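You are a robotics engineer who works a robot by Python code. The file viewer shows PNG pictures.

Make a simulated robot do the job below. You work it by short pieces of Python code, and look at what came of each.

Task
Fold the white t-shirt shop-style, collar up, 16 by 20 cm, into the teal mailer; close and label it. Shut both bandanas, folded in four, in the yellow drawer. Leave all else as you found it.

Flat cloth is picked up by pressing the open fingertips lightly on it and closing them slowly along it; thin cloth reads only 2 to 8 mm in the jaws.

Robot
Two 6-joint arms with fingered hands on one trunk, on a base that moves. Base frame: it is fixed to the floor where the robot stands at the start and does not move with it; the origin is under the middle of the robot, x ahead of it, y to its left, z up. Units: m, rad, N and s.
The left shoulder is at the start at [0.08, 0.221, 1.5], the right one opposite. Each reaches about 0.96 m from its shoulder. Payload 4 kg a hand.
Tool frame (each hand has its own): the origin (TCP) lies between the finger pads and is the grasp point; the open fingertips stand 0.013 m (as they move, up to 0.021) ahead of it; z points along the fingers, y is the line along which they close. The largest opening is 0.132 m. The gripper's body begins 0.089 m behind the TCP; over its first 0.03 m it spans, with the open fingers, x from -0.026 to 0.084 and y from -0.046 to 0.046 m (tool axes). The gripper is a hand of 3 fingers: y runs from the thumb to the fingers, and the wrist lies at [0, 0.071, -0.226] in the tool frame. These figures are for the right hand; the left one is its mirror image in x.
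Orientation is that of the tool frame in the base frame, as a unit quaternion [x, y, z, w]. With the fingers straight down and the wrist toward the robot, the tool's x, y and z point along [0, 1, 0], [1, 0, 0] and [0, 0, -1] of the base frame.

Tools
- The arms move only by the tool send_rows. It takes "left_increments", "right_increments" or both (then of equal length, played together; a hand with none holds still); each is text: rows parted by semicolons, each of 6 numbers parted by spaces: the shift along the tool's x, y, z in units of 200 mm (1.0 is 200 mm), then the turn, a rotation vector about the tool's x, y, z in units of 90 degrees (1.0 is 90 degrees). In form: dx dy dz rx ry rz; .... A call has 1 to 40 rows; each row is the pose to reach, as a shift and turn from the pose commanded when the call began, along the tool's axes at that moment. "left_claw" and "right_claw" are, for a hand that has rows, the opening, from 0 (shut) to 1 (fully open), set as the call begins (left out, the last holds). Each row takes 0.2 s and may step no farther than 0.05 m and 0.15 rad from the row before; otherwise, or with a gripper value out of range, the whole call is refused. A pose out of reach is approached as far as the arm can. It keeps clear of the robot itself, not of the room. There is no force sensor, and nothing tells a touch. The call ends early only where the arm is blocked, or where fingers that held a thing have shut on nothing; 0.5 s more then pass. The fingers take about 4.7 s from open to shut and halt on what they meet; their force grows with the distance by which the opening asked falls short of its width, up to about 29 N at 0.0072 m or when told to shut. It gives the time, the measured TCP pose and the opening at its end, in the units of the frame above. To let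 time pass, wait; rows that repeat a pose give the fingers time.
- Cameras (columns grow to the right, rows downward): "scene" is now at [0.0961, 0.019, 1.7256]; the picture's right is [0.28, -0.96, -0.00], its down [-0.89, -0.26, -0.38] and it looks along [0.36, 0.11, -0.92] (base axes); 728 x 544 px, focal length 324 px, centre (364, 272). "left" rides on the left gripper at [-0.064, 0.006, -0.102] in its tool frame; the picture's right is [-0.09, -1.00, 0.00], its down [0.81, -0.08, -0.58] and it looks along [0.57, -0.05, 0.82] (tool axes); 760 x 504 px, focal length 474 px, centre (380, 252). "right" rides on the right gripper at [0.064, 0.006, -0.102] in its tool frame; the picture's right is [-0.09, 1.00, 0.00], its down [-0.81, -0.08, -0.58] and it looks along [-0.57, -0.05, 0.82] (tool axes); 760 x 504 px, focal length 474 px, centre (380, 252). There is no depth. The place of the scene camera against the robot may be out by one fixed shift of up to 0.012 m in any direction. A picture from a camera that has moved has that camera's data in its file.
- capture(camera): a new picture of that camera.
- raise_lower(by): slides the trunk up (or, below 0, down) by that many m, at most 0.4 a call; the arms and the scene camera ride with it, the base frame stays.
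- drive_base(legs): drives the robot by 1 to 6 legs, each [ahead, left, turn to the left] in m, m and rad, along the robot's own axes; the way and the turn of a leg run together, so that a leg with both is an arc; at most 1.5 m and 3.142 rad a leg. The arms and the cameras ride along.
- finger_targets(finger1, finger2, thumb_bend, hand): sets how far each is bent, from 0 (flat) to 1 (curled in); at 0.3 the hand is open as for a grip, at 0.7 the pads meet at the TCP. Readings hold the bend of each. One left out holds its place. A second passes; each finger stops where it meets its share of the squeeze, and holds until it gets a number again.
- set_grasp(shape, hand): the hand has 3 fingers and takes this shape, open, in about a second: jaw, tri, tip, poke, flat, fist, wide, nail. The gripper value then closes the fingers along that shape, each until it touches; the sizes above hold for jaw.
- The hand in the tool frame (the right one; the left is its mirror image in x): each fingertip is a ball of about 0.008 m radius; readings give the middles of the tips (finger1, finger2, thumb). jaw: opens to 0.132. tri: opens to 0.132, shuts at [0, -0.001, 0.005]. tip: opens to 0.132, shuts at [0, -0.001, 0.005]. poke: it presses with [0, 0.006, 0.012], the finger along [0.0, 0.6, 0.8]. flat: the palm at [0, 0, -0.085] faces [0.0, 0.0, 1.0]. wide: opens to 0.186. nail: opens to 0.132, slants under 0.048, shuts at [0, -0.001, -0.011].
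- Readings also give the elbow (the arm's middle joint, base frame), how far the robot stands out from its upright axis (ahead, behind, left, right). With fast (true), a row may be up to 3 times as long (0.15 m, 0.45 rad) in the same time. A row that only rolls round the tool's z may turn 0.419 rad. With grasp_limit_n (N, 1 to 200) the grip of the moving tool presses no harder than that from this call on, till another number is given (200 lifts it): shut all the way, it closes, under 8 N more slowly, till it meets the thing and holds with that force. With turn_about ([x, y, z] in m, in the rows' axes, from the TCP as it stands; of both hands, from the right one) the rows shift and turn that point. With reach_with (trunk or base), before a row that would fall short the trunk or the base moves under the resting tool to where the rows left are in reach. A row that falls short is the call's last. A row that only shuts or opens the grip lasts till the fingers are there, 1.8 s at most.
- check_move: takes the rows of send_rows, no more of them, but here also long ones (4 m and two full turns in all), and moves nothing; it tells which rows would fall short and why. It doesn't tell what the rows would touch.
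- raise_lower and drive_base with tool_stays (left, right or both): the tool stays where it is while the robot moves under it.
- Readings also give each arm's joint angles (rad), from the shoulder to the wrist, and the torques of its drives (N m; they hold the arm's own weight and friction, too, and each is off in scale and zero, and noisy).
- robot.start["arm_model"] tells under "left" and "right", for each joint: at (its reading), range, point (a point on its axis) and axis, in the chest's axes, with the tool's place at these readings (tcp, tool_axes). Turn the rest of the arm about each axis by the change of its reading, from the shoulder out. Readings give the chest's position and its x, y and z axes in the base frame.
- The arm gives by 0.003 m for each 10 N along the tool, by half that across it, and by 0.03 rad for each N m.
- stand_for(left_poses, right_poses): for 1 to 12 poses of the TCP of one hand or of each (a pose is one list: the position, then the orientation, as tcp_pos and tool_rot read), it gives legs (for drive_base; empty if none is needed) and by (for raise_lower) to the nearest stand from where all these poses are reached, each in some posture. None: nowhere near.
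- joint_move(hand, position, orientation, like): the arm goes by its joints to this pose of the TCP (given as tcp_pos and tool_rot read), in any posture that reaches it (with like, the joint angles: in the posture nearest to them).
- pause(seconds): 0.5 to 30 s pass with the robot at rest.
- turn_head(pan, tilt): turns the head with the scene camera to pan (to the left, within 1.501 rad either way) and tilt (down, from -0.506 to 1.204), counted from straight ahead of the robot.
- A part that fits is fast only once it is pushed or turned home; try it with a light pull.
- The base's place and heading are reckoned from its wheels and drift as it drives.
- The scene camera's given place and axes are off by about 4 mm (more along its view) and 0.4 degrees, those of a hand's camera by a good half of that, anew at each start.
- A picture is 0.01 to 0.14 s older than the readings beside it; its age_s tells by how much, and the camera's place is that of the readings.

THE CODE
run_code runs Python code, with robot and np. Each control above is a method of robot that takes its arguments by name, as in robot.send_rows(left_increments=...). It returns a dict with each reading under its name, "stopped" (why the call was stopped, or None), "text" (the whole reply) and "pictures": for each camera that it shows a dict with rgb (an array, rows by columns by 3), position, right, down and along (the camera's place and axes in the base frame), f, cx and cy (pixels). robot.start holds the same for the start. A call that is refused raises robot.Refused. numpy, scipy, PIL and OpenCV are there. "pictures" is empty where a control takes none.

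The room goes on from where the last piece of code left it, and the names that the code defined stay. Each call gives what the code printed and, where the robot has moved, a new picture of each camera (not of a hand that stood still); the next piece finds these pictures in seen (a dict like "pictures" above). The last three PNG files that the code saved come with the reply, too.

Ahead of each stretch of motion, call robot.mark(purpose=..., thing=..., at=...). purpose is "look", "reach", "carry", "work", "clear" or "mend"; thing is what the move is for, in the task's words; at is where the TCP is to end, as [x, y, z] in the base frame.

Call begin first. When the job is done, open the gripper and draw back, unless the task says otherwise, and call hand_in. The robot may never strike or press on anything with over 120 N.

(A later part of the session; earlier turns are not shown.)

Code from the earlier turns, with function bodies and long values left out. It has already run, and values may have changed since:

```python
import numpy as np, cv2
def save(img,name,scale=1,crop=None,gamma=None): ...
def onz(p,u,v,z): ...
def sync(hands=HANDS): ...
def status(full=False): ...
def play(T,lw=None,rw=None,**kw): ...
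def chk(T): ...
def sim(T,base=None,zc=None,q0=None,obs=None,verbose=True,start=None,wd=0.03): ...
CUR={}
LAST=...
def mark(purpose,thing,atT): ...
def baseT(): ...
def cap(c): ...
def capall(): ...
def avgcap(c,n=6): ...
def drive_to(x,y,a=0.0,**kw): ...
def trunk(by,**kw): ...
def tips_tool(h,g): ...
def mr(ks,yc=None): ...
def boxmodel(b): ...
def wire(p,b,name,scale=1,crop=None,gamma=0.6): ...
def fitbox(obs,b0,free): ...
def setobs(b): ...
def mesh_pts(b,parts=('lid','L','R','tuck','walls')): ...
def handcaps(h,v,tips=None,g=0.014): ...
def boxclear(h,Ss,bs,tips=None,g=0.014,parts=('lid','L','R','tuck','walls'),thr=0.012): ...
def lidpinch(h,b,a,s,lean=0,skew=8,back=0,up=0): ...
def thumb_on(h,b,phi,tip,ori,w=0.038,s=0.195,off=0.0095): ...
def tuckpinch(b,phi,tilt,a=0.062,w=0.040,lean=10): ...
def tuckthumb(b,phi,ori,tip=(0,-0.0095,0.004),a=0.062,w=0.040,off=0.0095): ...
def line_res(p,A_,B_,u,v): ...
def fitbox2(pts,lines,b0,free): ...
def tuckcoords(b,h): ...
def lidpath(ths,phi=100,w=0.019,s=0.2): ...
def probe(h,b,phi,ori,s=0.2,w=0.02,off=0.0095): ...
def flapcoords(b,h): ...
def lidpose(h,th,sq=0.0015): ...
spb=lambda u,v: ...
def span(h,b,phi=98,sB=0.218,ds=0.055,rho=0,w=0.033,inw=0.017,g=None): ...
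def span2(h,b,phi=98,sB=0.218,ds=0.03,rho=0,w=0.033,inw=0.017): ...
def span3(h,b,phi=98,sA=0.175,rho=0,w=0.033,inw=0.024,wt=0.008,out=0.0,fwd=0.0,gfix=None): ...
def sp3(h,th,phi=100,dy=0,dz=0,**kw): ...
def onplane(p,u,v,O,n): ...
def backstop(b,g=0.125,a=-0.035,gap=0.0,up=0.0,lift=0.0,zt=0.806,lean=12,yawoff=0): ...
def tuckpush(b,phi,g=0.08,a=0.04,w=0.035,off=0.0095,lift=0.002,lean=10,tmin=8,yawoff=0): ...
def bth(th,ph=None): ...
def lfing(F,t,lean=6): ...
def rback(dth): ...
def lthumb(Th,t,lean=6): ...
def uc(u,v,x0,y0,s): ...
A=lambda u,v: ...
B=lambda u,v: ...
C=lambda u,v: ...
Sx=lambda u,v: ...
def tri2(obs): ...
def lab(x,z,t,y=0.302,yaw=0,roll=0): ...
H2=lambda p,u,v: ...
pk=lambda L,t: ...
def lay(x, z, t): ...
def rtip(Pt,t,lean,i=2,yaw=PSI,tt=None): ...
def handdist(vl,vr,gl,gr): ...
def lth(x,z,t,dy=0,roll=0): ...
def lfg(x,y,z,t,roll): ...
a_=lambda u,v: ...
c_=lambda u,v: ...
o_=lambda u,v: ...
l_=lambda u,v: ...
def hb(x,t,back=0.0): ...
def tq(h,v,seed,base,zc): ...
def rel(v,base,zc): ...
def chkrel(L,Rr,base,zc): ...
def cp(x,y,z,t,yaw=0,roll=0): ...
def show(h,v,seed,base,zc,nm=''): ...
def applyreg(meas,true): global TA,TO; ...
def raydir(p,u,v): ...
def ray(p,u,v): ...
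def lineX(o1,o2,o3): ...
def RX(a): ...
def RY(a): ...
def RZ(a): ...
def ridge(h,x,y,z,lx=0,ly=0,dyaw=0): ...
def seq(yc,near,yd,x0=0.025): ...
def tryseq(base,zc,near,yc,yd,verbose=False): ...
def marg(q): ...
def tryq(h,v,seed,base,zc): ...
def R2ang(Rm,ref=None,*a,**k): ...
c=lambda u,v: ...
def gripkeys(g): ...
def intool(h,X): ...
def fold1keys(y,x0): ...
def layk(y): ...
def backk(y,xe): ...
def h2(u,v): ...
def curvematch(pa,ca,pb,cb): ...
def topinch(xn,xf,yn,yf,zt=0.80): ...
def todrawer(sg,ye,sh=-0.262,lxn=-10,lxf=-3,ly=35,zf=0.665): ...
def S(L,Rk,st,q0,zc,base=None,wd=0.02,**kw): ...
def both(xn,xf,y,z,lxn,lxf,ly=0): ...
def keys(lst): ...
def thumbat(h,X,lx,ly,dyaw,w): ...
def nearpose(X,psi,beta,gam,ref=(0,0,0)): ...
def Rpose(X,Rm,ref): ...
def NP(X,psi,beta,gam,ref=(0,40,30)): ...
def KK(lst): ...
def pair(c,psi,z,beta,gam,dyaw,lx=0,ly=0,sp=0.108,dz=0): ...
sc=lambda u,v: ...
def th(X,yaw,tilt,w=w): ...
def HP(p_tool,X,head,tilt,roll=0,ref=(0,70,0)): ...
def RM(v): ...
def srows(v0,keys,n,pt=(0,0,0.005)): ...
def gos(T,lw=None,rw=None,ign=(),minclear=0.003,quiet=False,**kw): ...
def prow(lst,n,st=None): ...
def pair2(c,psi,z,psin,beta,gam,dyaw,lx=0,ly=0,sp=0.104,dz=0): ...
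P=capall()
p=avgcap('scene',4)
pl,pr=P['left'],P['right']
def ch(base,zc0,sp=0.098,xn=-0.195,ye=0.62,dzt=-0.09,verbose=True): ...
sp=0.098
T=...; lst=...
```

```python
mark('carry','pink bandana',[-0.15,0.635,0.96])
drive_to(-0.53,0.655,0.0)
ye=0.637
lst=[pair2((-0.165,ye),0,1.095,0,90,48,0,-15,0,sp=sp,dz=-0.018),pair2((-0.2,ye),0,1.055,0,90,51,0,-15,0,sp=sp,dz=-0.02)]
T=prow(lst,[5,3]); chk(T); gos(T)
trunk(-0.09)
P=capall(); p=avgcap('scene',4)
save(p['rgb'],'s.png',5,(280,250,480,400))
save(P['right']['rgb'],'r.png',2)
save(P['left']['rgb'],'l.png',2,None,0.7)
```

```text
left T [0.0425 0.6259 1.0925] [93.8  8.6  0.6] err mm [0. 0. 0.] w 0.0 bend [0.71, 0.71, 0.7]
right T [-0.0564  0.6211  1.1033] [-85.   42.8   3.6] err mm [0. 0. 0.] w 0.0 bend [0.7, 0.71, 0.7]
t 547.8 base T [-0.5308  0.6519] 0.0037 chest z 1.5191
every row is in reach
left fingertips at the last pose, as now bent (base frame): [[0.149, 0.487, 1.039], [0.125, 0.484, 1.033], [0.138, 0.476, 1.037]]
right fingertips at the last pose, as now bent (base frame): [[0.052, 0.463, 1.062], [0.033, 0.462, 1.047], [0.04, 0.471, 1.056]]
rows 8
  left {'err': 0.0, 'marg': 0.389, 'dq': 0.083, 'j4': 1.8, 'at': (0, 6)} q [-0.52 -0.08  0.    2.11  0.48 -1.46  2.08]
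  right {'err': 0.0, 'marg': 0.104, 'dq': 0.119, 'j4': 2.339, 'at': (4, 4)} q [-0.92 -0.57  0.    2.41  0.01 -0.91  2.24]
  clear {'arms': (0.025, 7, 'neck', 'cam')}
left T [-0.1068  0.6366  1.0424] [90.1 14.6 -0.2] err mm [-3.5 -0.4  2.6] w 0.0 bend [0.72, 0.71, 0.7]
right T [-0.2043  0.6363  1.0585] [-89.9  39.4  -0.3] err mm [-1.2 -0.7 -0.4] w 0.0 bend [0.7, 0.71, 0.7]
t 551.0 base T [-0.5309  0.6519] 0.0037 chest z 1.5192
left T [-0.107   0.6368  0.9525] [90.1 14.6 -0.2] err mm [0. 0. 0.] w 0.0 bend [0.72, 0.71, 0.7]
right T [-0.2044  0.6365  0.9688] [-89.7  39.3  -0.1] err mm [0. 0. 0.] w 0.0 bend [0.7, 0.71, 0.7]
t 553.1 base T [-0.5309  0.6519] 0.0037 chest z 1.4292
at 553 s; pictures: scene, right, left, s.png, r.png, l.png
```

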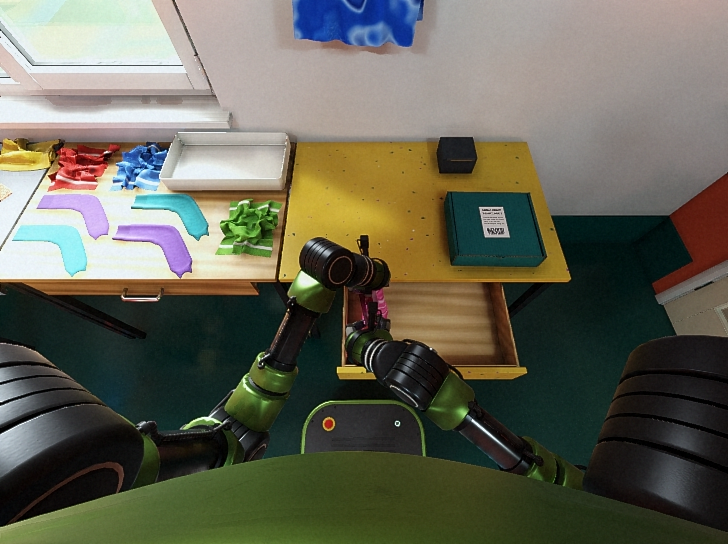

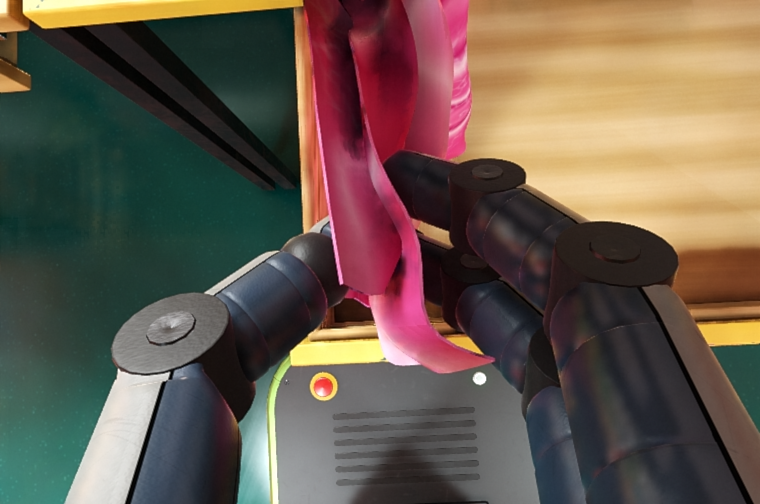

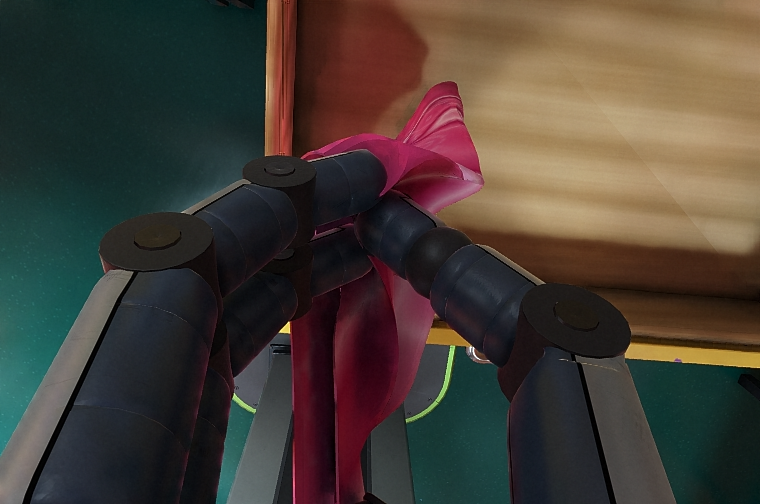

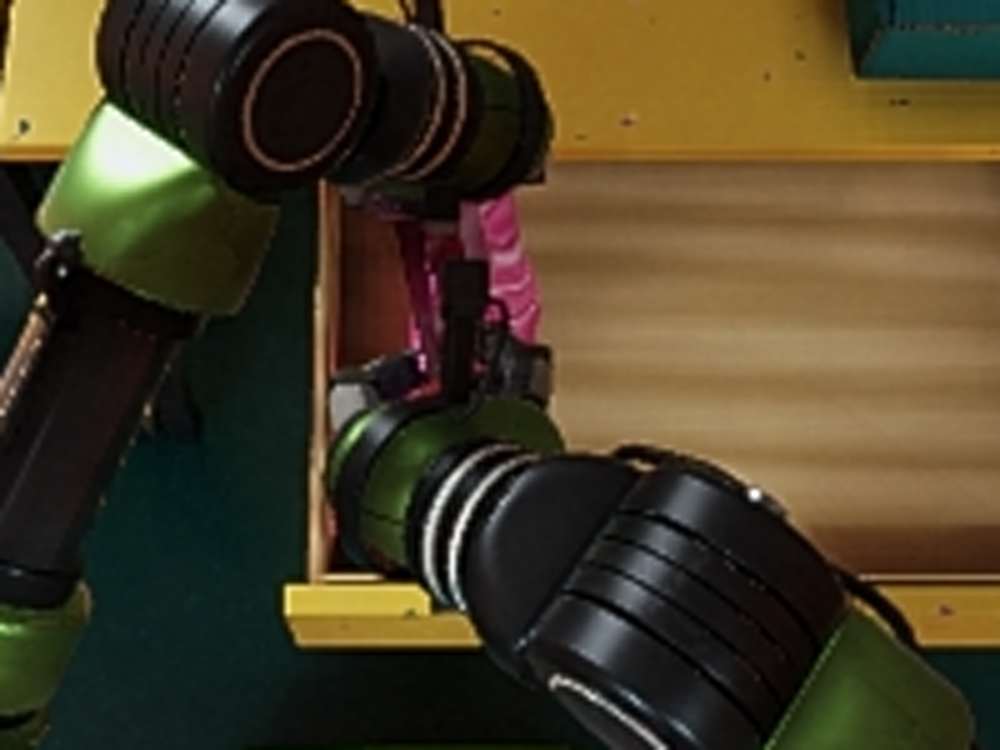

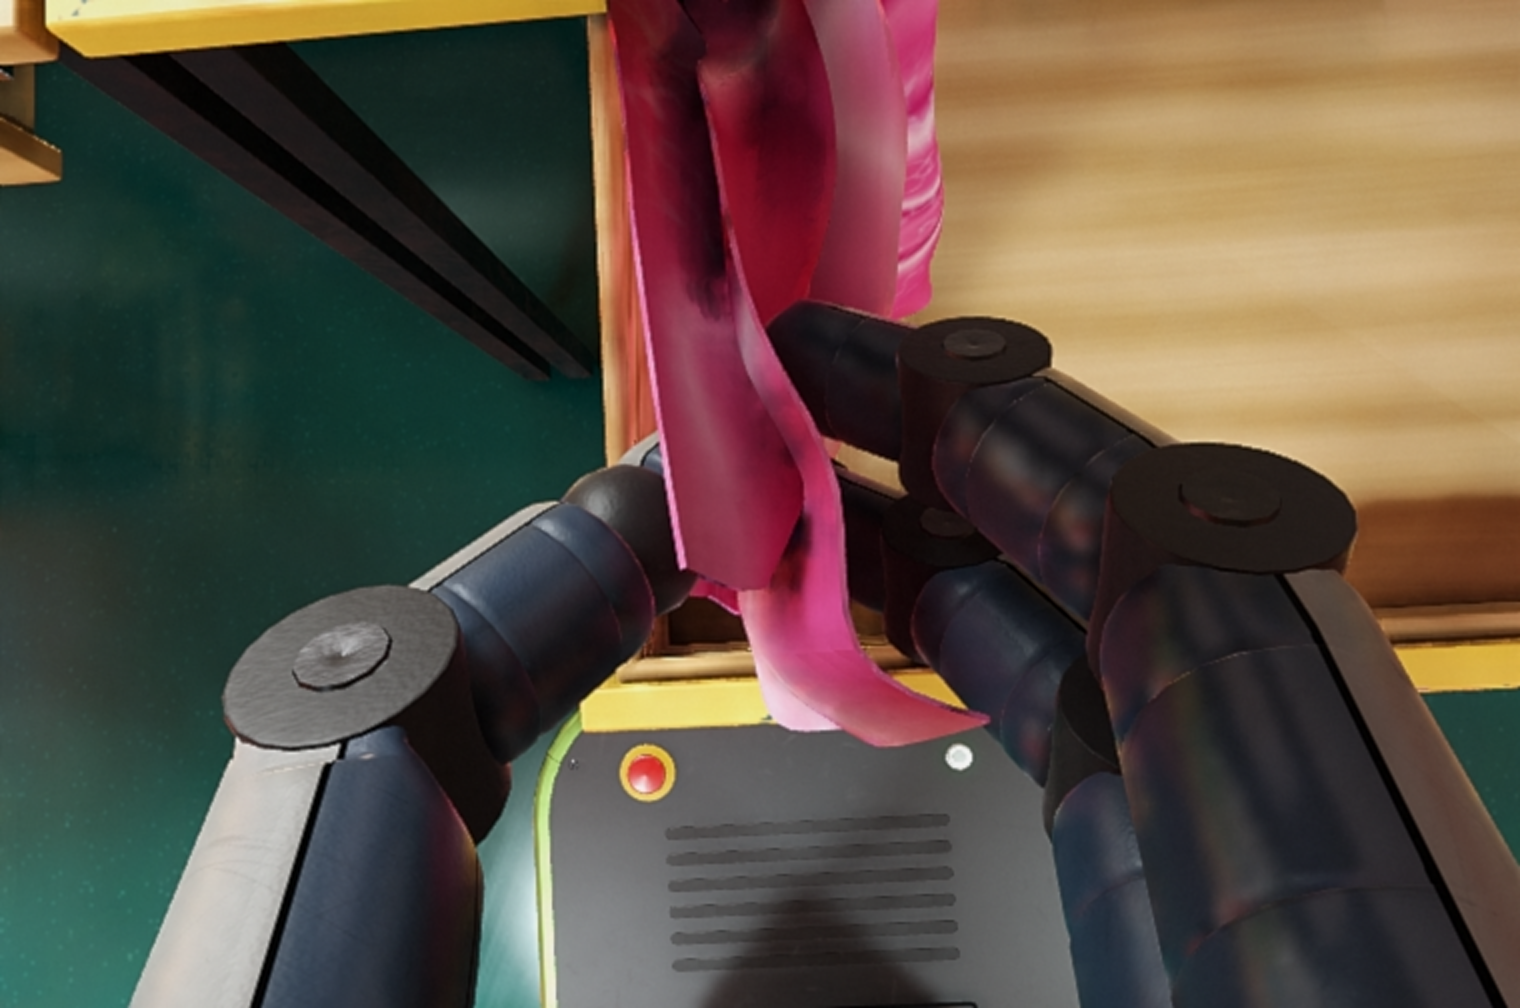

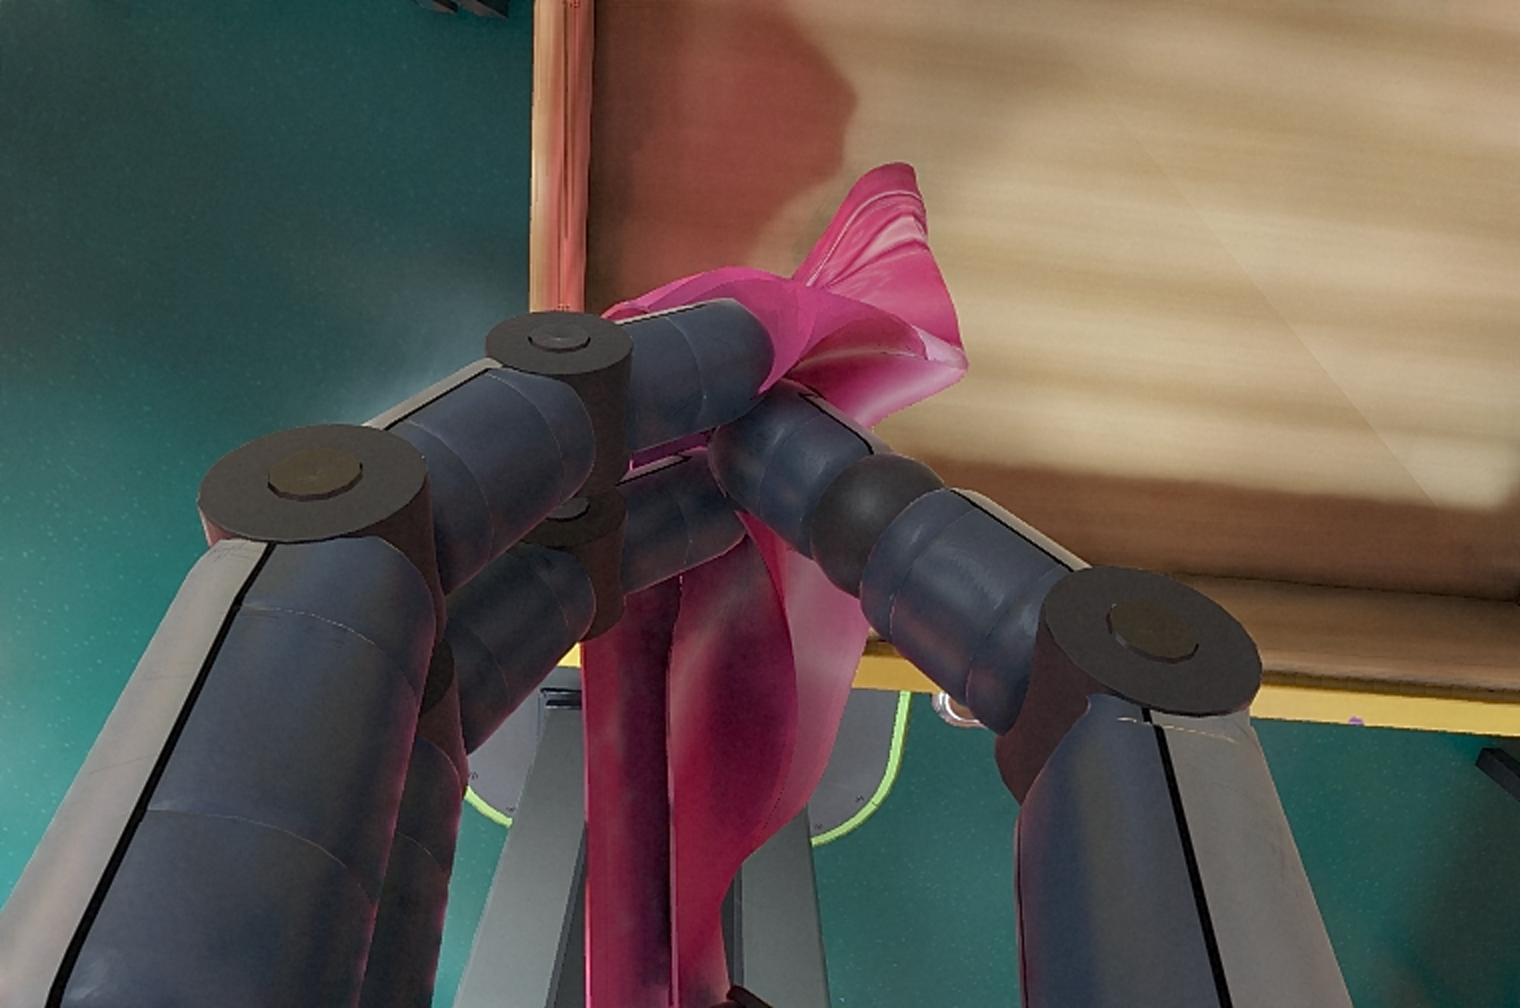

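```python
P=capall(); pl,pr=P['left'],P['right']
for z in(0.655,0.67,0.70):
    print(z,'L tip',np.round(onz(pl,*h2(900,163),z),3),'scene',[np.round(onz(p,*uc(*uv,280,250,5),z),3) for uv in[(512,200),(530,260),(541,320)]],'R',[np.round(onz(pr,*h2(*uv),z),3) for uv in[(936,0),(943,190),(930,300)]])
print(np.round(pl['position'],3),np.round(pr['position'],3),np.round(p['position'],3))
save(pl['rgb'],'l.png',4,(330,40,560,260),0.6)
save(pr['rgb'],'r.png',4,(330,0,560,260),0.8)
```

```text
0.655 L tip [-0.07   0.571  0.655] scene [array([0.014, 0.584, 0.655]), array([-0.029,  0.574,  0.655]), array([-0.071,  0.568,  0.655])] R [array([0.048, 0.556, 0.655]), array([-0.044,  0.56 ,  0.655]), array([-0.096,  0.57 ,  0.655])]
0.67 L tip [-0.07   0.573  0.67 ] scene [array([0.008, 0.585, 0.67 ]), array([-0.035,  0.575,  0.67 ]), array([-0.077,  0.569,  0.67 ])] R [array([0.038, 0.559, 0.67 ]), array([-0.05 ,  0.562,  0.67 ]), array([-0.1  ,  0.572,  0.67 ])]
0.7 L tip [-0.07   0.578  0.7  ] scene [array([-0.006,  0.587,  0.7  ]), array([-0.047,  0.577,  0.7  ]), array([-0.087,  0.572,  0.7  ])] R [array([0.02 , 0.564, 0.7  ]), array([-0.062,  0.567,  0.7  ]), array([-0.108,  0.576,  0.7  ])]
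[-0.069  0.641  1.071] [-0.217  0.632  1.087] [-0.431  0.649  1.657]
at 553 s; pictures: l.png, r.png
```

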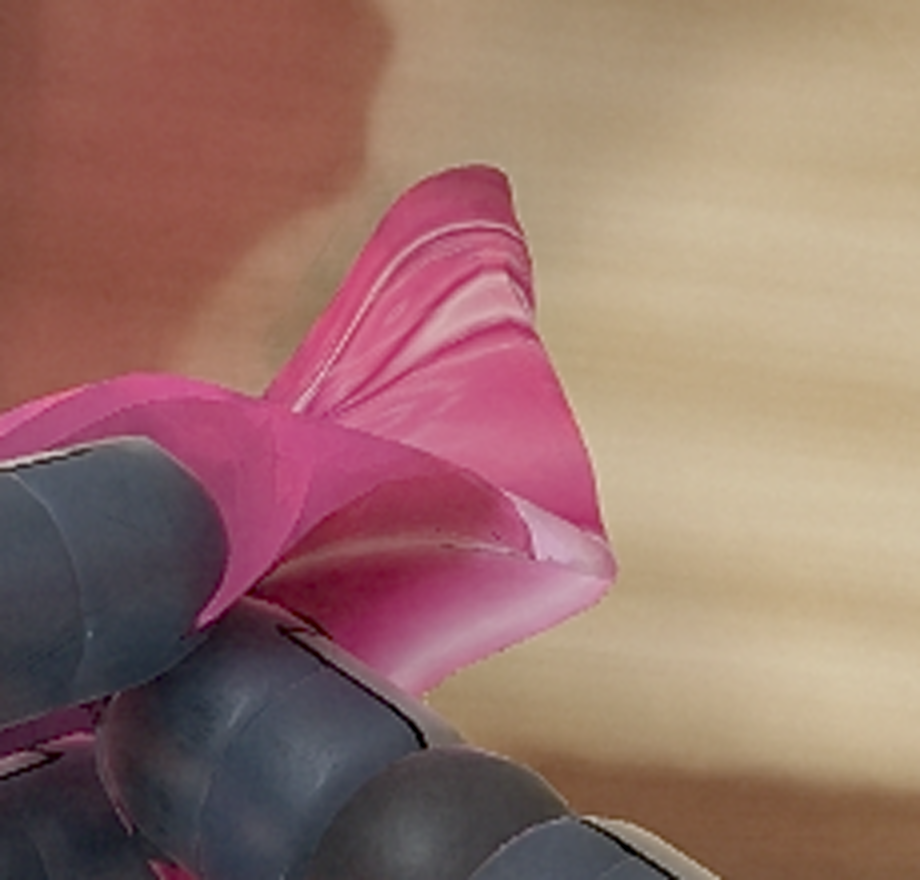

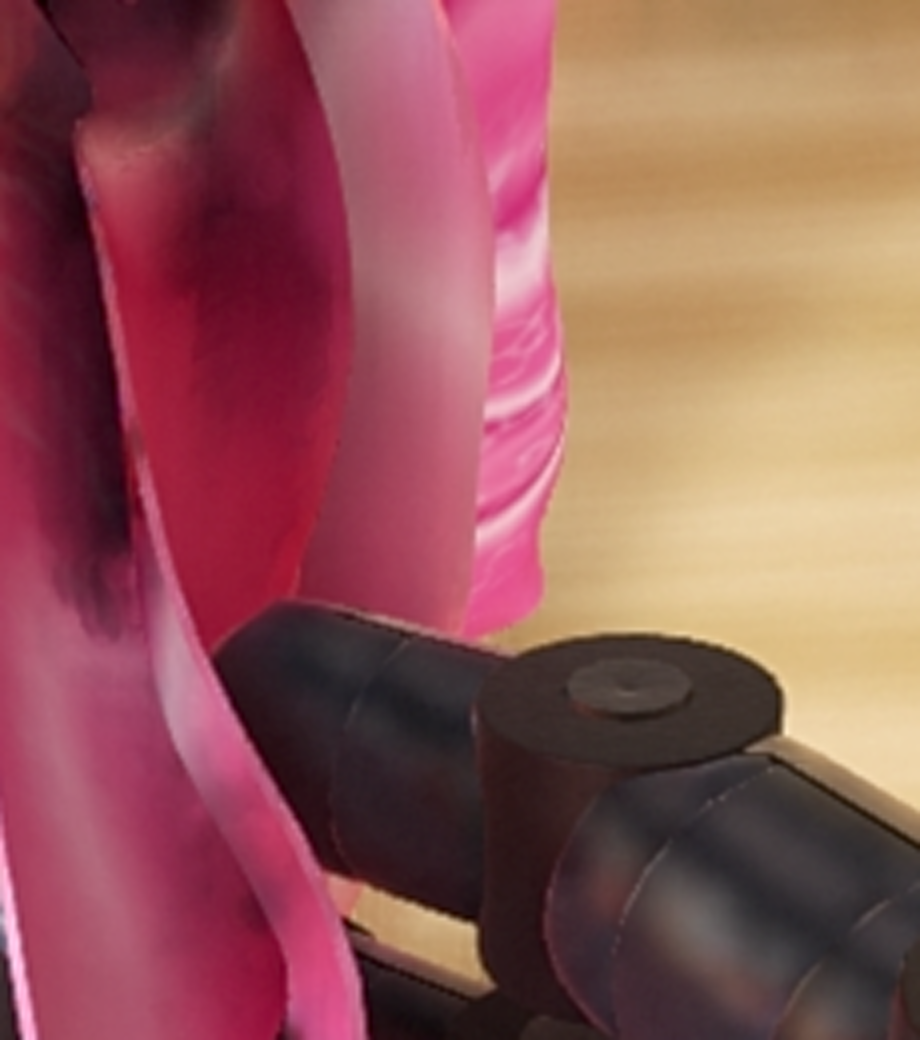

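```python
sp=0.096
def laykeys(y0,ye,xn=-0.2):
    # y0: hands' y at touch; ye: where the trailing edge is to end
    return [pair2((xn,y0-0.04),0,0.94,0,93,52,0,-14,-2,sp=sp,dz=-0.016),pair2((xn,ye-0.02),0,0.915,0,98,55,0,-12,-5,sp=sp,dz=-0.015),pair2((xn,ye-0.10),0,0.865,0,100,58,0,-9,-6,sp=sp,dz=-0.014),pair2((xn,ye-0.165),0,0.805,0,95,63,0,-6,-3,sp=sp,dz=-0.012)]
def backkeys(ye,xn=-0.195):
    return [pair2((xn,ye-0.16),0,0.775,0,88,66,0,-4,3,sp=sp,dz=-0.012),pair2((xn,ye-0.105),0,0.72,0,72,72,0,-2,16,sp=sp,dz=-0.008),pair2((xn,ye-0.04),-5,0.675,0,57,78,0,0,33,sp=sp,dz=-0.003)]
for by in(0.51,0.46):
    b0=np.array(baseT()); base=np.array([-0.53,by,0]); d=np.array([0,by-b0[1],0,0,0,0]); st={h:CUR[h]+d for h in CUR}
    T=prow(laykeys(st['right'][1],0.42)+backkeys(0.42),[3,4,5,5,2,4,5],st); print(by); q,res,m=sim(T,base=base,start=st,wd=0.016)
```

```text
0.51
rows 28
  left {'err': 0.0, 'marg': 0.436, 'dq': 0.175, 'j4': 0.471, 'at': (27, 4)} q [-0.46  0.35  0.    0.47  1.66 -1.03  0.87]
  right {'err': 0.0, 'marg': 0.162, 'dq': 0.188, 'j4': 1.47, 'at': (0, 4)} q [-0.65 -0.24  0.    1.47  0.01 -1.02  2.09]
  clear {'arms': (0.003, 27, 'neck', 'cam'), 'table': (0.016, 27, 'left', 'cam'), 'box': (0.063, 23, 'left', 'cam'), 'dfront': (0.007, 27, 'right', 'palm'), 'handle': (0.055, 27, 'right', 'th'), 'dright': (0.045, 18, 'left', 'th'), 'dfloor': (0.011, 27, 'left', 'f')}
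0.46
rows 28
  left {'err': 0.0, 'marg': 0.481, 'dq': 0.141, 'j4': 0.641, 'at': (0, 4)} q [-0.34  0.25  0.    0.64  1.54 -1.12  0.95]
  right {'err': 0.0, 'marg': 0.162, 'dq': 0.193, 'j4': 1.396, 'at': (0, 4)} q [-0.79 -0.16  0.    1.4  -0.02 -1.04  2.24]
  clear {'arms': (0.003, 27, 'neck', 'cam'), 'table': (0.016, 27, 'left', 'cam'), 'box': (0.063, 23, 'left', 'cam'), 'dfront': (0.007, 27, 'right', 'palm'), 'handle': (0.055, 27, 'right', 'th'), 'dright': (0.045, 18, 'left', 'th'), 'dfloor': (0.011, 27, 'left', 'f')}
at 553 s; pictures: none, as the robot has not moved
```

```python
mark('work','pink bandana',[-0.15,0.255,0.80])
drive_to(-0.53,0.505,0.0)
y0=CUR['right'][1]; print(y0)
T=prow(laykeys(y0,0.425),[3,4,5,5]); chk(T); gos(T)
P=capall(); p=avgcap('scene',4)
save(p['rgb'],'s.png',6,(320,260,500,390))
save(P['right']['rgb'],'r.png',2)
save(P['left']['rgb'],'l.png',2,None,0.7)
```

```text
left T [-0.1062  0.486   0.9519] [90.  14.7  0. ] err mm [0. 0. 0.] w 0.0 bend [0.72, 0.71, 0.7]
right T [-0.2037  0.4855  0.9683] [-90.   39.4  -0.2] err mm [0. 0. 0.] w 0.0 bend [0.7, 0.71, 0.7]
t 555.1 base T [-0.53    0.5051] -0.0033 chest z 1.4293
0.48551073694243735
right hand would fall short: row 11, 12, 13, 14, 15, 16, 17 (row 11: the arm would meet the robot's body; short by 0.021 m and 0.017 rad; the last pose is in reach with the trunk moved by 0.15 m; with reach_with the robot looks for a place from which the rows are in reach)
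left fingertips at the last pose, as now bent (base frame): [[0.201, 0.114, 0.795], [0.177, 0.112, 0.792], [0.191, 0.104, 0.794]]
right fingertips at the last pose, as now bent (base frame): [[0.107, 0.091, 0.809], [0.086, 0.091, 0.799], [0.094, 0.1, 0.807]]
rows 17
  left {'err': 0.0, 'marg': 0.487, 'dq': 0.094, 'j4': 1.082, 'at': (0, 4)} q [-0.9   0.4   0.    1.08  0.4  -0.94  2.29]
  right {'err': 0.0, 'marg': 0.16, 'dq': 0.148, 'j4': 1.971, 'at': (0, 4)} q [ 0.66 -0.52  0.    1.97  0.87 -1.65  0.74]
  clear {'arms': (0.02, 16, 'neck', 'cam'), 'dfront': (0.071, 16, 'right', 'f'), 'dright': (0.074, 16, 'left', 'th')}
FAR FROM AIM ['left', 'right'] t: 559.0
left_tcp_pos: [0.1761, 0.1872, 0.8667]
left_tool_rot: [-0.064, 0.993, 0.056, 0.077]
left_gripper_width: 0.0
left_shape: jaw
left_bend: [0.72, 0.71, 0.7]
left_fingertips: [[-0.0116, 0.0042, 0.0045], [0.0125, 0.0051, 0.0049], [0.0004, -0.0055, 0.0042]]
left_joint angles: [-0.827, 0.194, 0.0, 
left T [-0.1071  0.341   0.8667] [89.9  9.3  5.8] err mm [-2.6 81.3 68.7] w 0.0 bend [0.72, 0.71, 0.7]
right T [-0.2012  0.3584  0.8897] [-90.2  33.1   8.8] err mm [ 1.1 98.8 80.3] w 0.0 bend [0.7, 0.71, 0.7]
t 559.0 base T [-0.53    0.5053] -0.0033 chest z 1.4293
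at 560 s; pictures: scene, right, left, s.png, r.png, l.png
```

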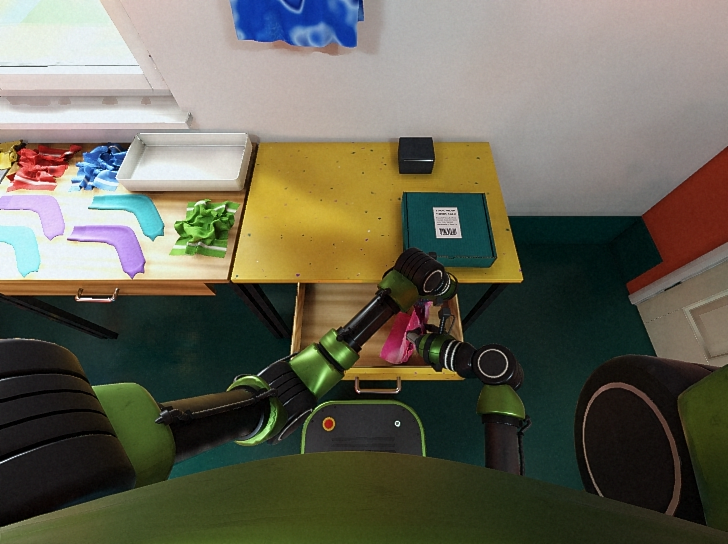

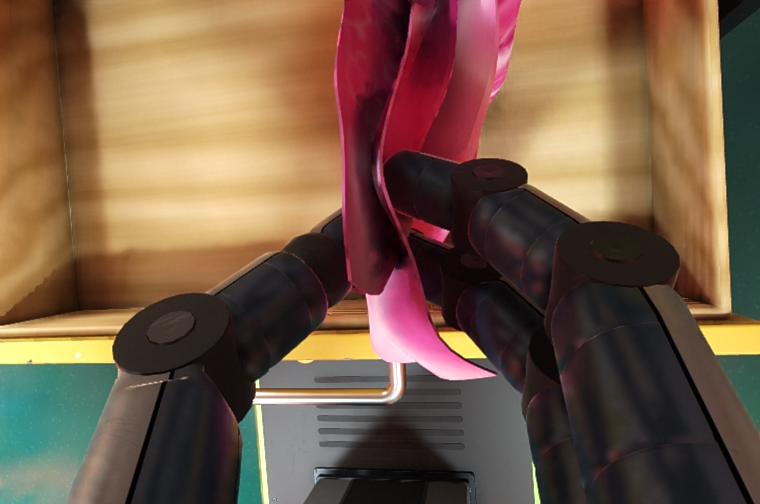

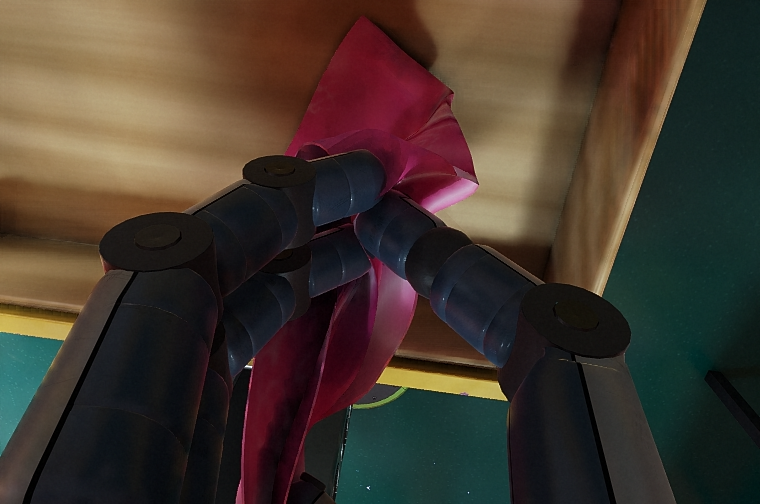

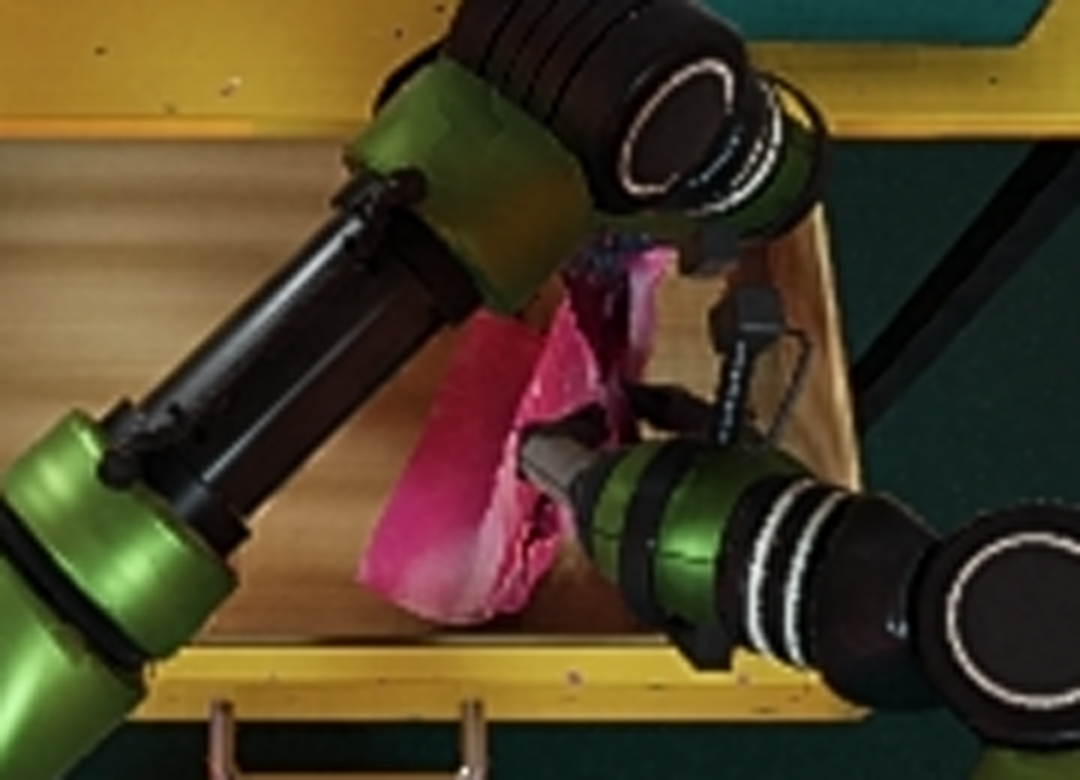

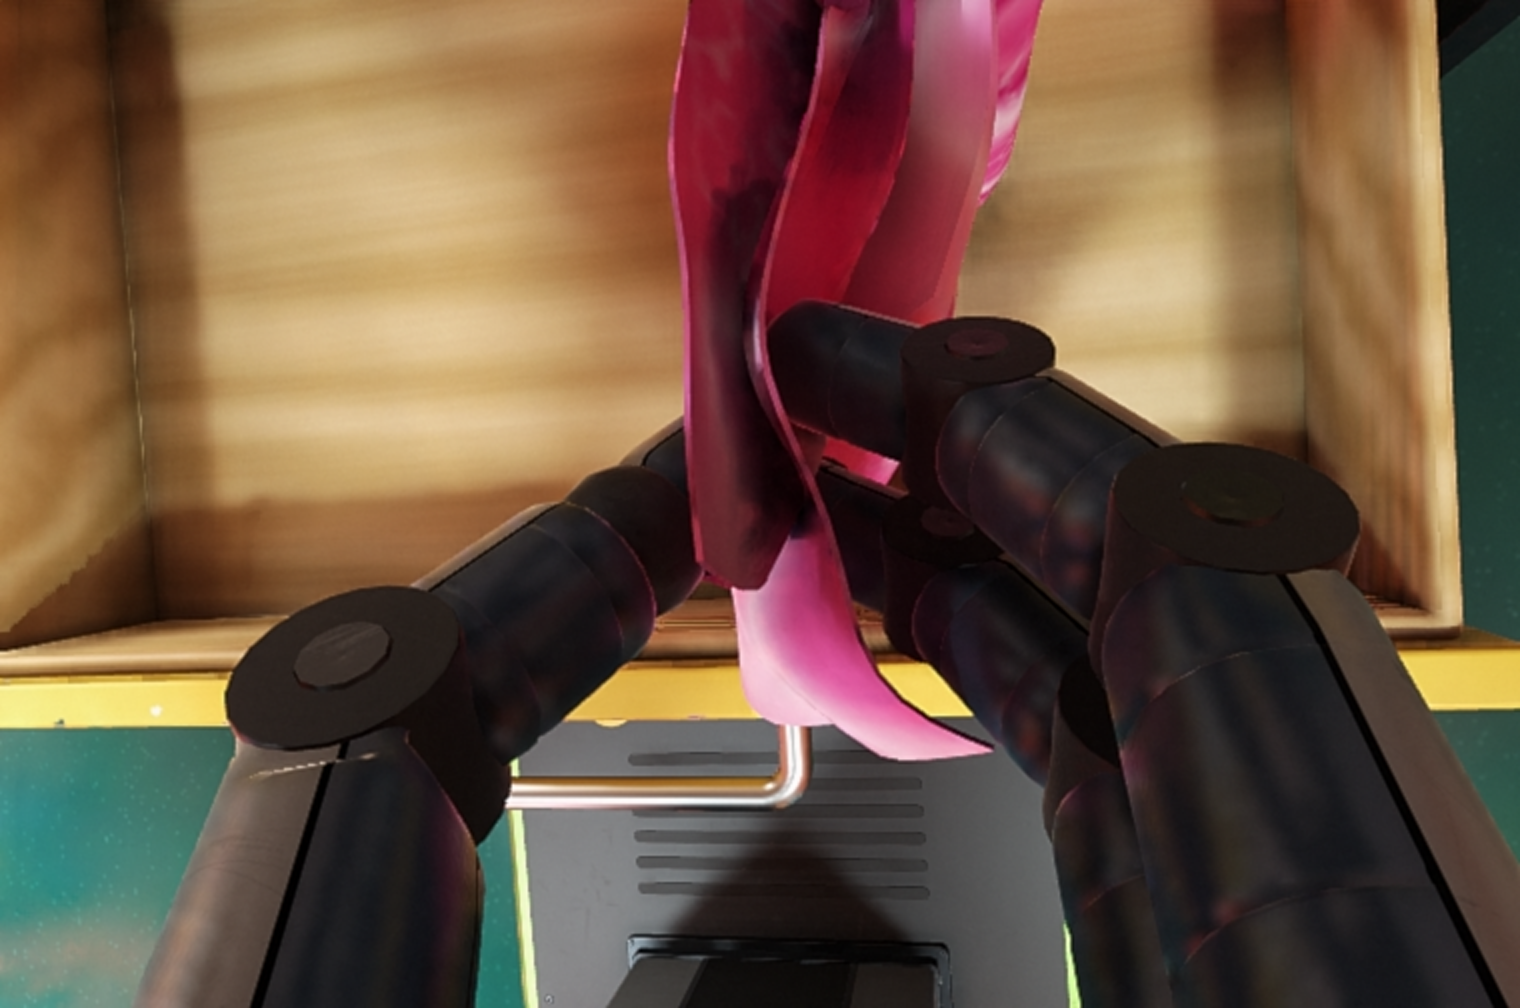

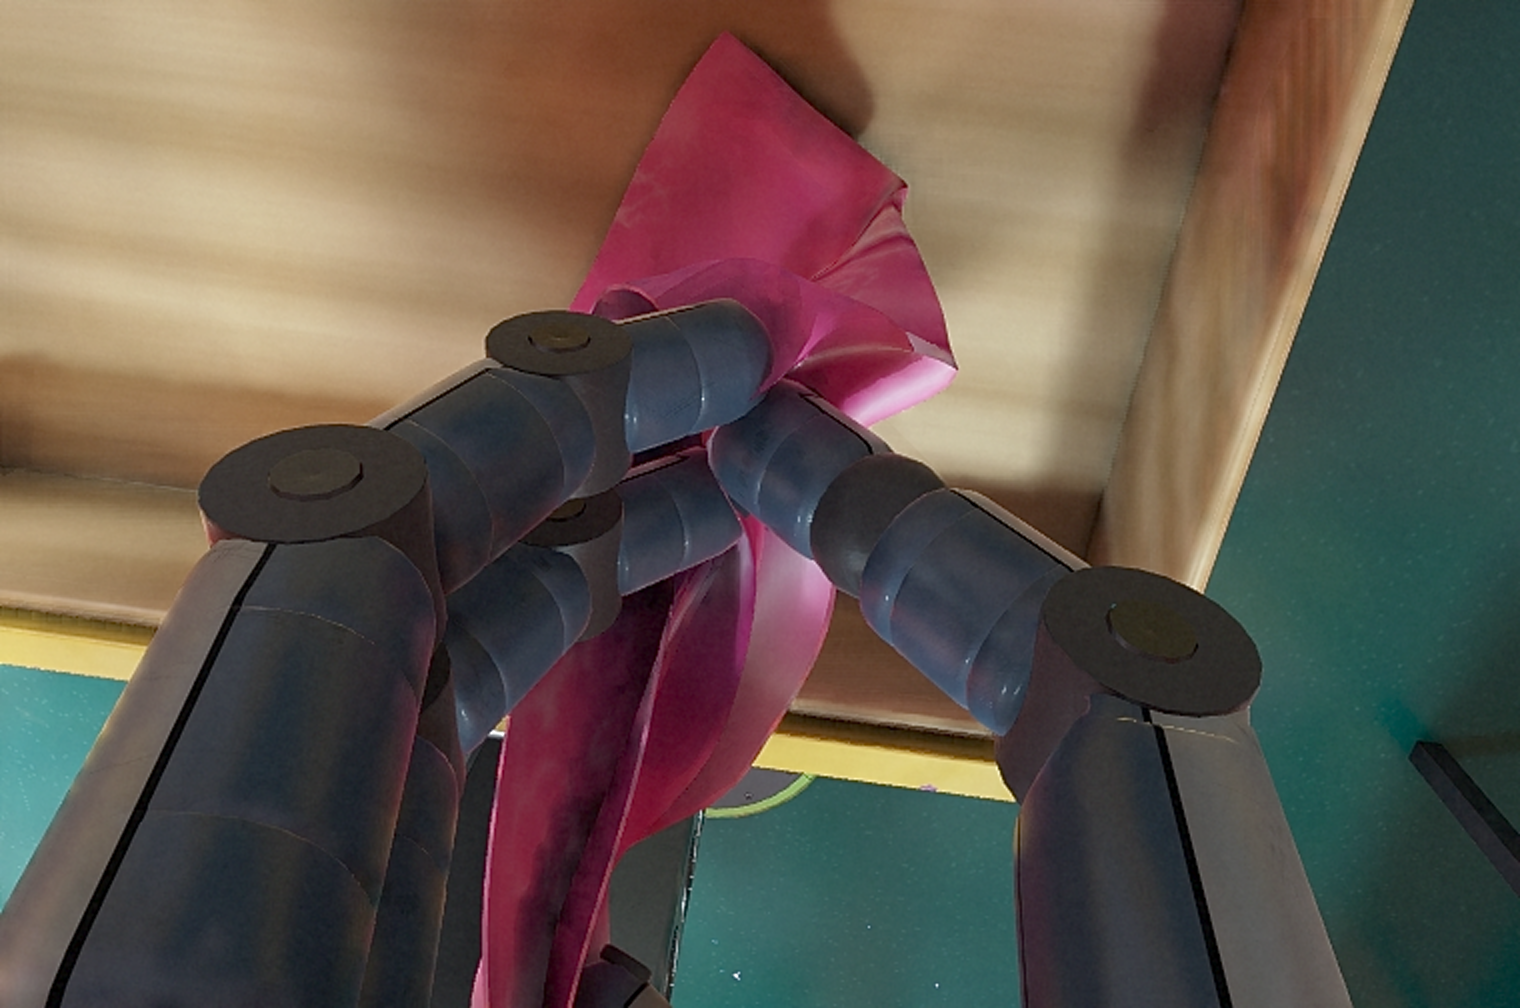

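```python
sync(); status()
pl,pr=P['left'],P['right']
print('tail near',np.round(onz(p,*uc(358,578,320,260,6),0.643),3),[np.round(onz(p,*uc(*uv,320,260,6),0.643),3) for uv in[(420,435),(475,315),(450,622)]])
print('tail far',[np.round(onz(pl,*h2(*uv),0.645),3) for uv in[(727,33),(660,125),(575,305),(905,185)]])
def mk(c,z,psi,beta,gam,dyaw,lx,ly,dz,psin=None): return pair2(c,psi,z,psi if psin is None else psin,beta,gam,dyaw,lx,ly,sp=sp,dz=dz)
for g1,g2 in((64,70),(70,76)):
    lst=[mk((-0.19,0.31),0.855,3,98,g1,3,-4,-6,-0.012),mk((-0.185,0.265),0.805,5,95,g2,5,0,-3,-0.012)]
    T=prow(lst,[4,4]); print(g1,g2); sim(T,wd=0); chk(T)
    for base,zc in(((-0.58,0.505,0),1.4293),((-0.53,0.42,0),1.4293),((-0.53,0.505,0),1.47)):
        print(base,zc); chkrel(T['left'],T['right'],np.array(base),zc)
```

```text
left T [-0.1071  0.341   0.8667] [89.9  9.3  5.8] err mm [0. 0. 0.] w 0.0 bend [0.72, 0.71, 0.7]
right T [-0.2012  0.3584  0.8897] [-90.2  33.1   8.8] err mm [0. 0. 0.] w 0.0 bend [0.7, 0.71, 0.7]
t 559.0 base T [-0.53    0.5053] -0.0033 chest z 1.4293
tail near [-0.204  0.45   0.643] [array([-0.129,  0.414,  0.643]), array([-0.061,  0.381,  0.643]), array([-0.227,  0.403,  0.643])]
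tail far [array([-0.056,  0.372,  0.645]), array([-0.085,  0.392,  0.645]), array([-0.149,  0.421,  0.645]), array([-0.096,  0.309,  0.645])]
64 70
rows 8
  left {'err': 0.0, 'marg': 0.629, 'dq': 0.097, 'j4': 1.023, 'at': (3, 7)} q [-0.84  0.44  0.    1.02  0.46 -0.97  2.33]
  right {'err': 0.0, 'marg': 0.266, 'dq': 0.127, 'j4': 1.94, 'at': (7, 6)} q [ 0.53 -0.41  0.    1.94  0.82 -1.74  0.89]
  clear {'arms': (0.02, 7, 'neck', 'cam')}
right hand would fall short: row 1, 2, 3, 4, 5, 6, 7, 8 (row 1: the arm would meet the robot's body; short by 0.015 m and 0.035 rad; another posture of the arm reaches the last pose; with reach_with the robot looks for a place from which the rows are in reach)
left fingertips at the last pose, as now bent (base frame): [[0.216, 0.131, 0.792], [0.193, 0.126, 0.792], [0.207, 0.119, 0.793]]
right fingertips at the last pose, as now bent (base frame): [[0.121, 0.099, 0.808], [0.099, 0.097, 0.8], [0.107, 0.107, 0.807]]
(-0.58, 0.505, 0) 1.4293
right hand would fall short: row 3, 4, 5, 6, 7, 8 (row 3: the arm would meet the robot's body; short by 0.014 m and 0.035 rad; another posture of the arm reaches the last pose; with reach_with the robot looks for a place from which the rows are in reach)
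left fingertips at the last pose, as now bent (base frame): [[0.266, 0.138, 0.793], [0.242, 0.134, 0.793], [0.256, 0.126, 0.793]]
right fingertips at the last pose, as now bent (base frame): [[0.171, 0.106, 0.809], [0.148, 0.105, 0.801], [0.157, 0.114, 0.807]]
(-0.53, 0.42, 0) 1.4293
every row is in reach
left fingertips at the last pose, as now bent (base frame): [[0.204, 0.215, 0.792], [0.181, 0.211, 0.792], [0.195, 0.204, 0.793]]
right fingertips at the last pose, as now bent (base frame): [[0.109, 0.183, 0.809], [0.086, 0.182, 0.801], [0.095, 0.191, 0.807]]
(-0.53, 0.505, 0) 1.47
right hand would fall short: row 1, 2, 3, 4, 5, 6, 7, 8 (row 1: the arm would meet the robot's body; short by 0.048 m and 0.035 rad; another posture of the arm reaches the last pose; with reach_with the robot looks for a place from which the rows are in reach)
left fingertips at the last pose, as now bent (base frame): [[0.216, 0.131, 0.752], [0.193, 0.126, 0.752], [0.207, 0.119, 0.752]]
right fingertips at the last pose, as now bent (base frame): [[0.121, 0.099, 0.768], [0.099, 0.098, 0.76], [0.107, 0.107, 0.766]]
70 76
rows 8
  left {'err': 0.0, 'marg': 0.629, 'dq': 0.097, 'j4': 1.023, 'at': (3, 7)} q [-0.84  0.44  0.    1.02  0.46 -0.97  2.33]
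  right {'err': 0.0, 'marg': 0.214, 'dq': 0.148, 'j4': 1.927, 'at': (7, 6)} q [ 0.48 -0.36  0.    1.93  0.79 -1.79  1.01]
  clear {'arms': (0.007, 7, 'neck', 'cam')}
right hand would fall short: row 1, 2, 3, 4, 5, 6, 7, 8 (row 1: the arm would meet the robot's body; short by 0.015 m and 0.052 rad; another posture of the arm reaches the last pose; with reach_with the robot looks for a place from which the rows are in reach)
left fingertips at the last pose, as now bent (base frame): [[0.216, 0.131, 0.792], [0.193, 0.126, 0.792], [0.207, 0.119, 0.793]]
right fingertips at the last pose, as now bent (base frame): [[0.122, 0.099, 0.807], [0.098, 0.097, 0.802], [0.107, 0.107, 0.807]]
(-0.58, 0.505, 0) 1.4293
every row is in reach
left fingertips at the last pose, as now bent (base frame): [[0.266, 0.138, 0.793], [0.242, 0.134, 0.793], [0.256, 0.126, 0.793]]
right fingertips at the last pose, as now bent (base frame): [[0.171, 0.106, 0.807], [0.148, 0.105, 0.802], [0.157, 0.114, 0.807]]
(-0.53, 0.42, 0) 1.4293
every row is in reach
left fingertips at the last pose, as now bent (base frame): [[0.204, 0.215, 0.792], [0.181, 0.211, 0.792], [0.195, 0.204, 0.793]]
right fingertips at the last pose, as now bent (base frame): [[0.109, 0.183, 0.807], [0.086, 0.182, 0.802], [0.095, 0.191, 0.807]]
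(-0.53, 0.505, 0) 1.47
right hand would fall short: row 1, 2, 3, 4, 5, 6, 7, 8 (row 1: the arm would meet the robot's body; short by 0.047 m and 0.052 rad; another posture of the arm reaches the last pose; with reach_with the robot looks for a place from which the rows are in reach)
left fingertips at the last pose, as now bent (base frame): [[0.216, 0.131, 0.752], [0.193, 0.126, 0.752], [0.207, 0.119, 0.752]]
right fingertips at the last pose, as now bent (base frame): [[0.122, 0.099, 0.766], [0.098, 0.098, 0.761], [0.107, 0.107, 0.766]]
at 560 s; pictures: scene
```

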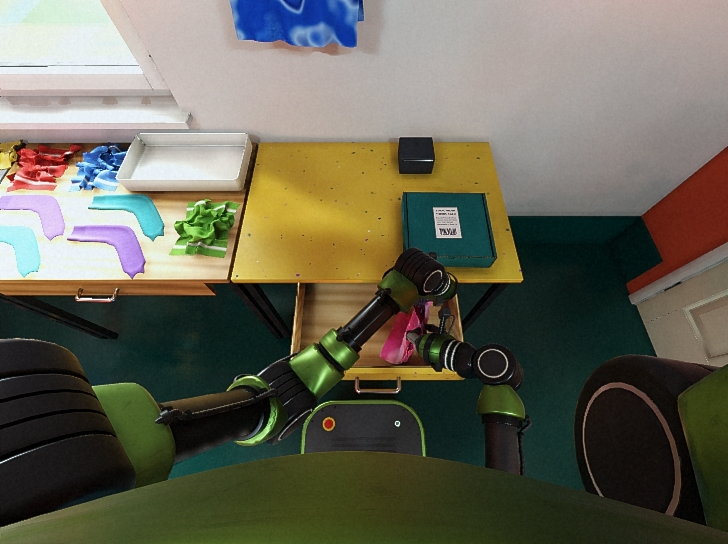

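```python
def ok(T):
    rows={}
    import io,contextlib
    buf=io.StringIO()
    with contextlib.redirect_stdout(buf): chk(T)
    s=buf.getvalue(); good='every row is in reach' in s
    if not good: print(s[:400])
    return good
def gos(T,lw=None,rw=None,ign=(),minclear=0.003,quiet=False,**kw):
    wd=max(lw if lw is not None else LAST['left_gripper_width'],rw if rw is not None else LAST['right_gripper_width'])
    q,res,m=sim(T,wd=wd,verbose=not quiet)
    assert all(res[h]['err']<2e-3 for h in T),'unreachable'
    assert all(x[0]>minclear for k,x in m.items() if k not in ign),'too close'
    assert ok(T),'check_move'
    r=play(T,lw=lw,rw=rw,**kw); status(); return r
lst=[mk((-0.198,0.40),0.93,5,94,54,12,-11,-2,-0.014),mk((-0.195,0.47),0.968,15,90,51,35,-14,0,-0.014,psin=8)]
T=prow(lst,[3,4]); sim(T,wd=0); print(ok(T))
st={h:T[h][-1] for h in T}; base=np.array([-0.53,0.41,0])
lst=[mk((-0.195,0.42),0.935,15,94,53,35,-13,-2,-0.014,8),mk((-0.195,0.36),0.89,12,99,57,30,-10,-5,-0.014,6),mk((-0.195,0.30),0.845,10,100,60,25,-8,-6,-0.013,5),mk((-0.195,0.26),0.80,8,95,64,20,-6,-3,-0.012,4),
     mk((-0.195,0.32),0.72,0,72,72,8,-2,16,-0.008),mk((-0.195,0.385),0.675,-5,57,77,0,0,33,-0.003)]
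T2=prow(lst,[3,4,4,3,5,5],st); sim(T2,base=base,start=st,wd=0.016); chkrel(T2['left'],T2['right'],base,1.4293)
```

```text
rows 7
  left {'err': 0.0, 'marg': 0.24, 'dq': 0.118, 'j4': 1.684, 'at': (6, 7)} q [-0.66 -0.07  0.    2.14  0.01 -1.33  2.76]
  right {'err': 0.0, 'marg': 0.124, 'dq': 0.145, 'j4': 2.288, 'at': (6, 4)} q [-0.68 -0.62  0.    2.44  0.38 -0.97  1.78]
  clear {'arms': (0.02, 6, 'neck', 'cam')}
True
rows 24
  left {'err': 0.0, 'marg': 0.307, 'dq': 0.647, 'j4': 0.729, 'at': (8, 7)} q [-0.19  0.19  0.    0.73  1.44 -1.24  0.97]
  right {'err': 0.0, 'marg': 0.248, 'dq': 1.122, 'j4': 1.271, 'at': (0, 4)} q [-0.91 -0.04  0.    1.27 -0.08 -1.03  2.46]
  clear {'arms': (-0.0, 23, 'neck', 'cam'), 'table': (0.016, 23, 'left', 'cam'), 'box': (0.069, 19, 'left', 'cam'), 'dfront': (0.01, 23, 'right', 'palm'), 'handle': (0.059, 22, 'right', 'th'), 'dright': (0.062, 15, 'right', 'f'), 'dfloor': (0.011, 23, 'left', 'f')}
every row is in reach
left fingertips at the last pose, as now bent (base frame): [[0.18, 0.324, 0.669], [0.156, 0.322, 0.668], [0.169, 0.315, 0.674]]
right fingertips at the last pose, as now bent (base frame): [[0.08, 0.311, 0.682], [0.057, 0.309, 0.675], [0.068, 0.319, 0.675]]
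at 560 s; pictures: scene
```

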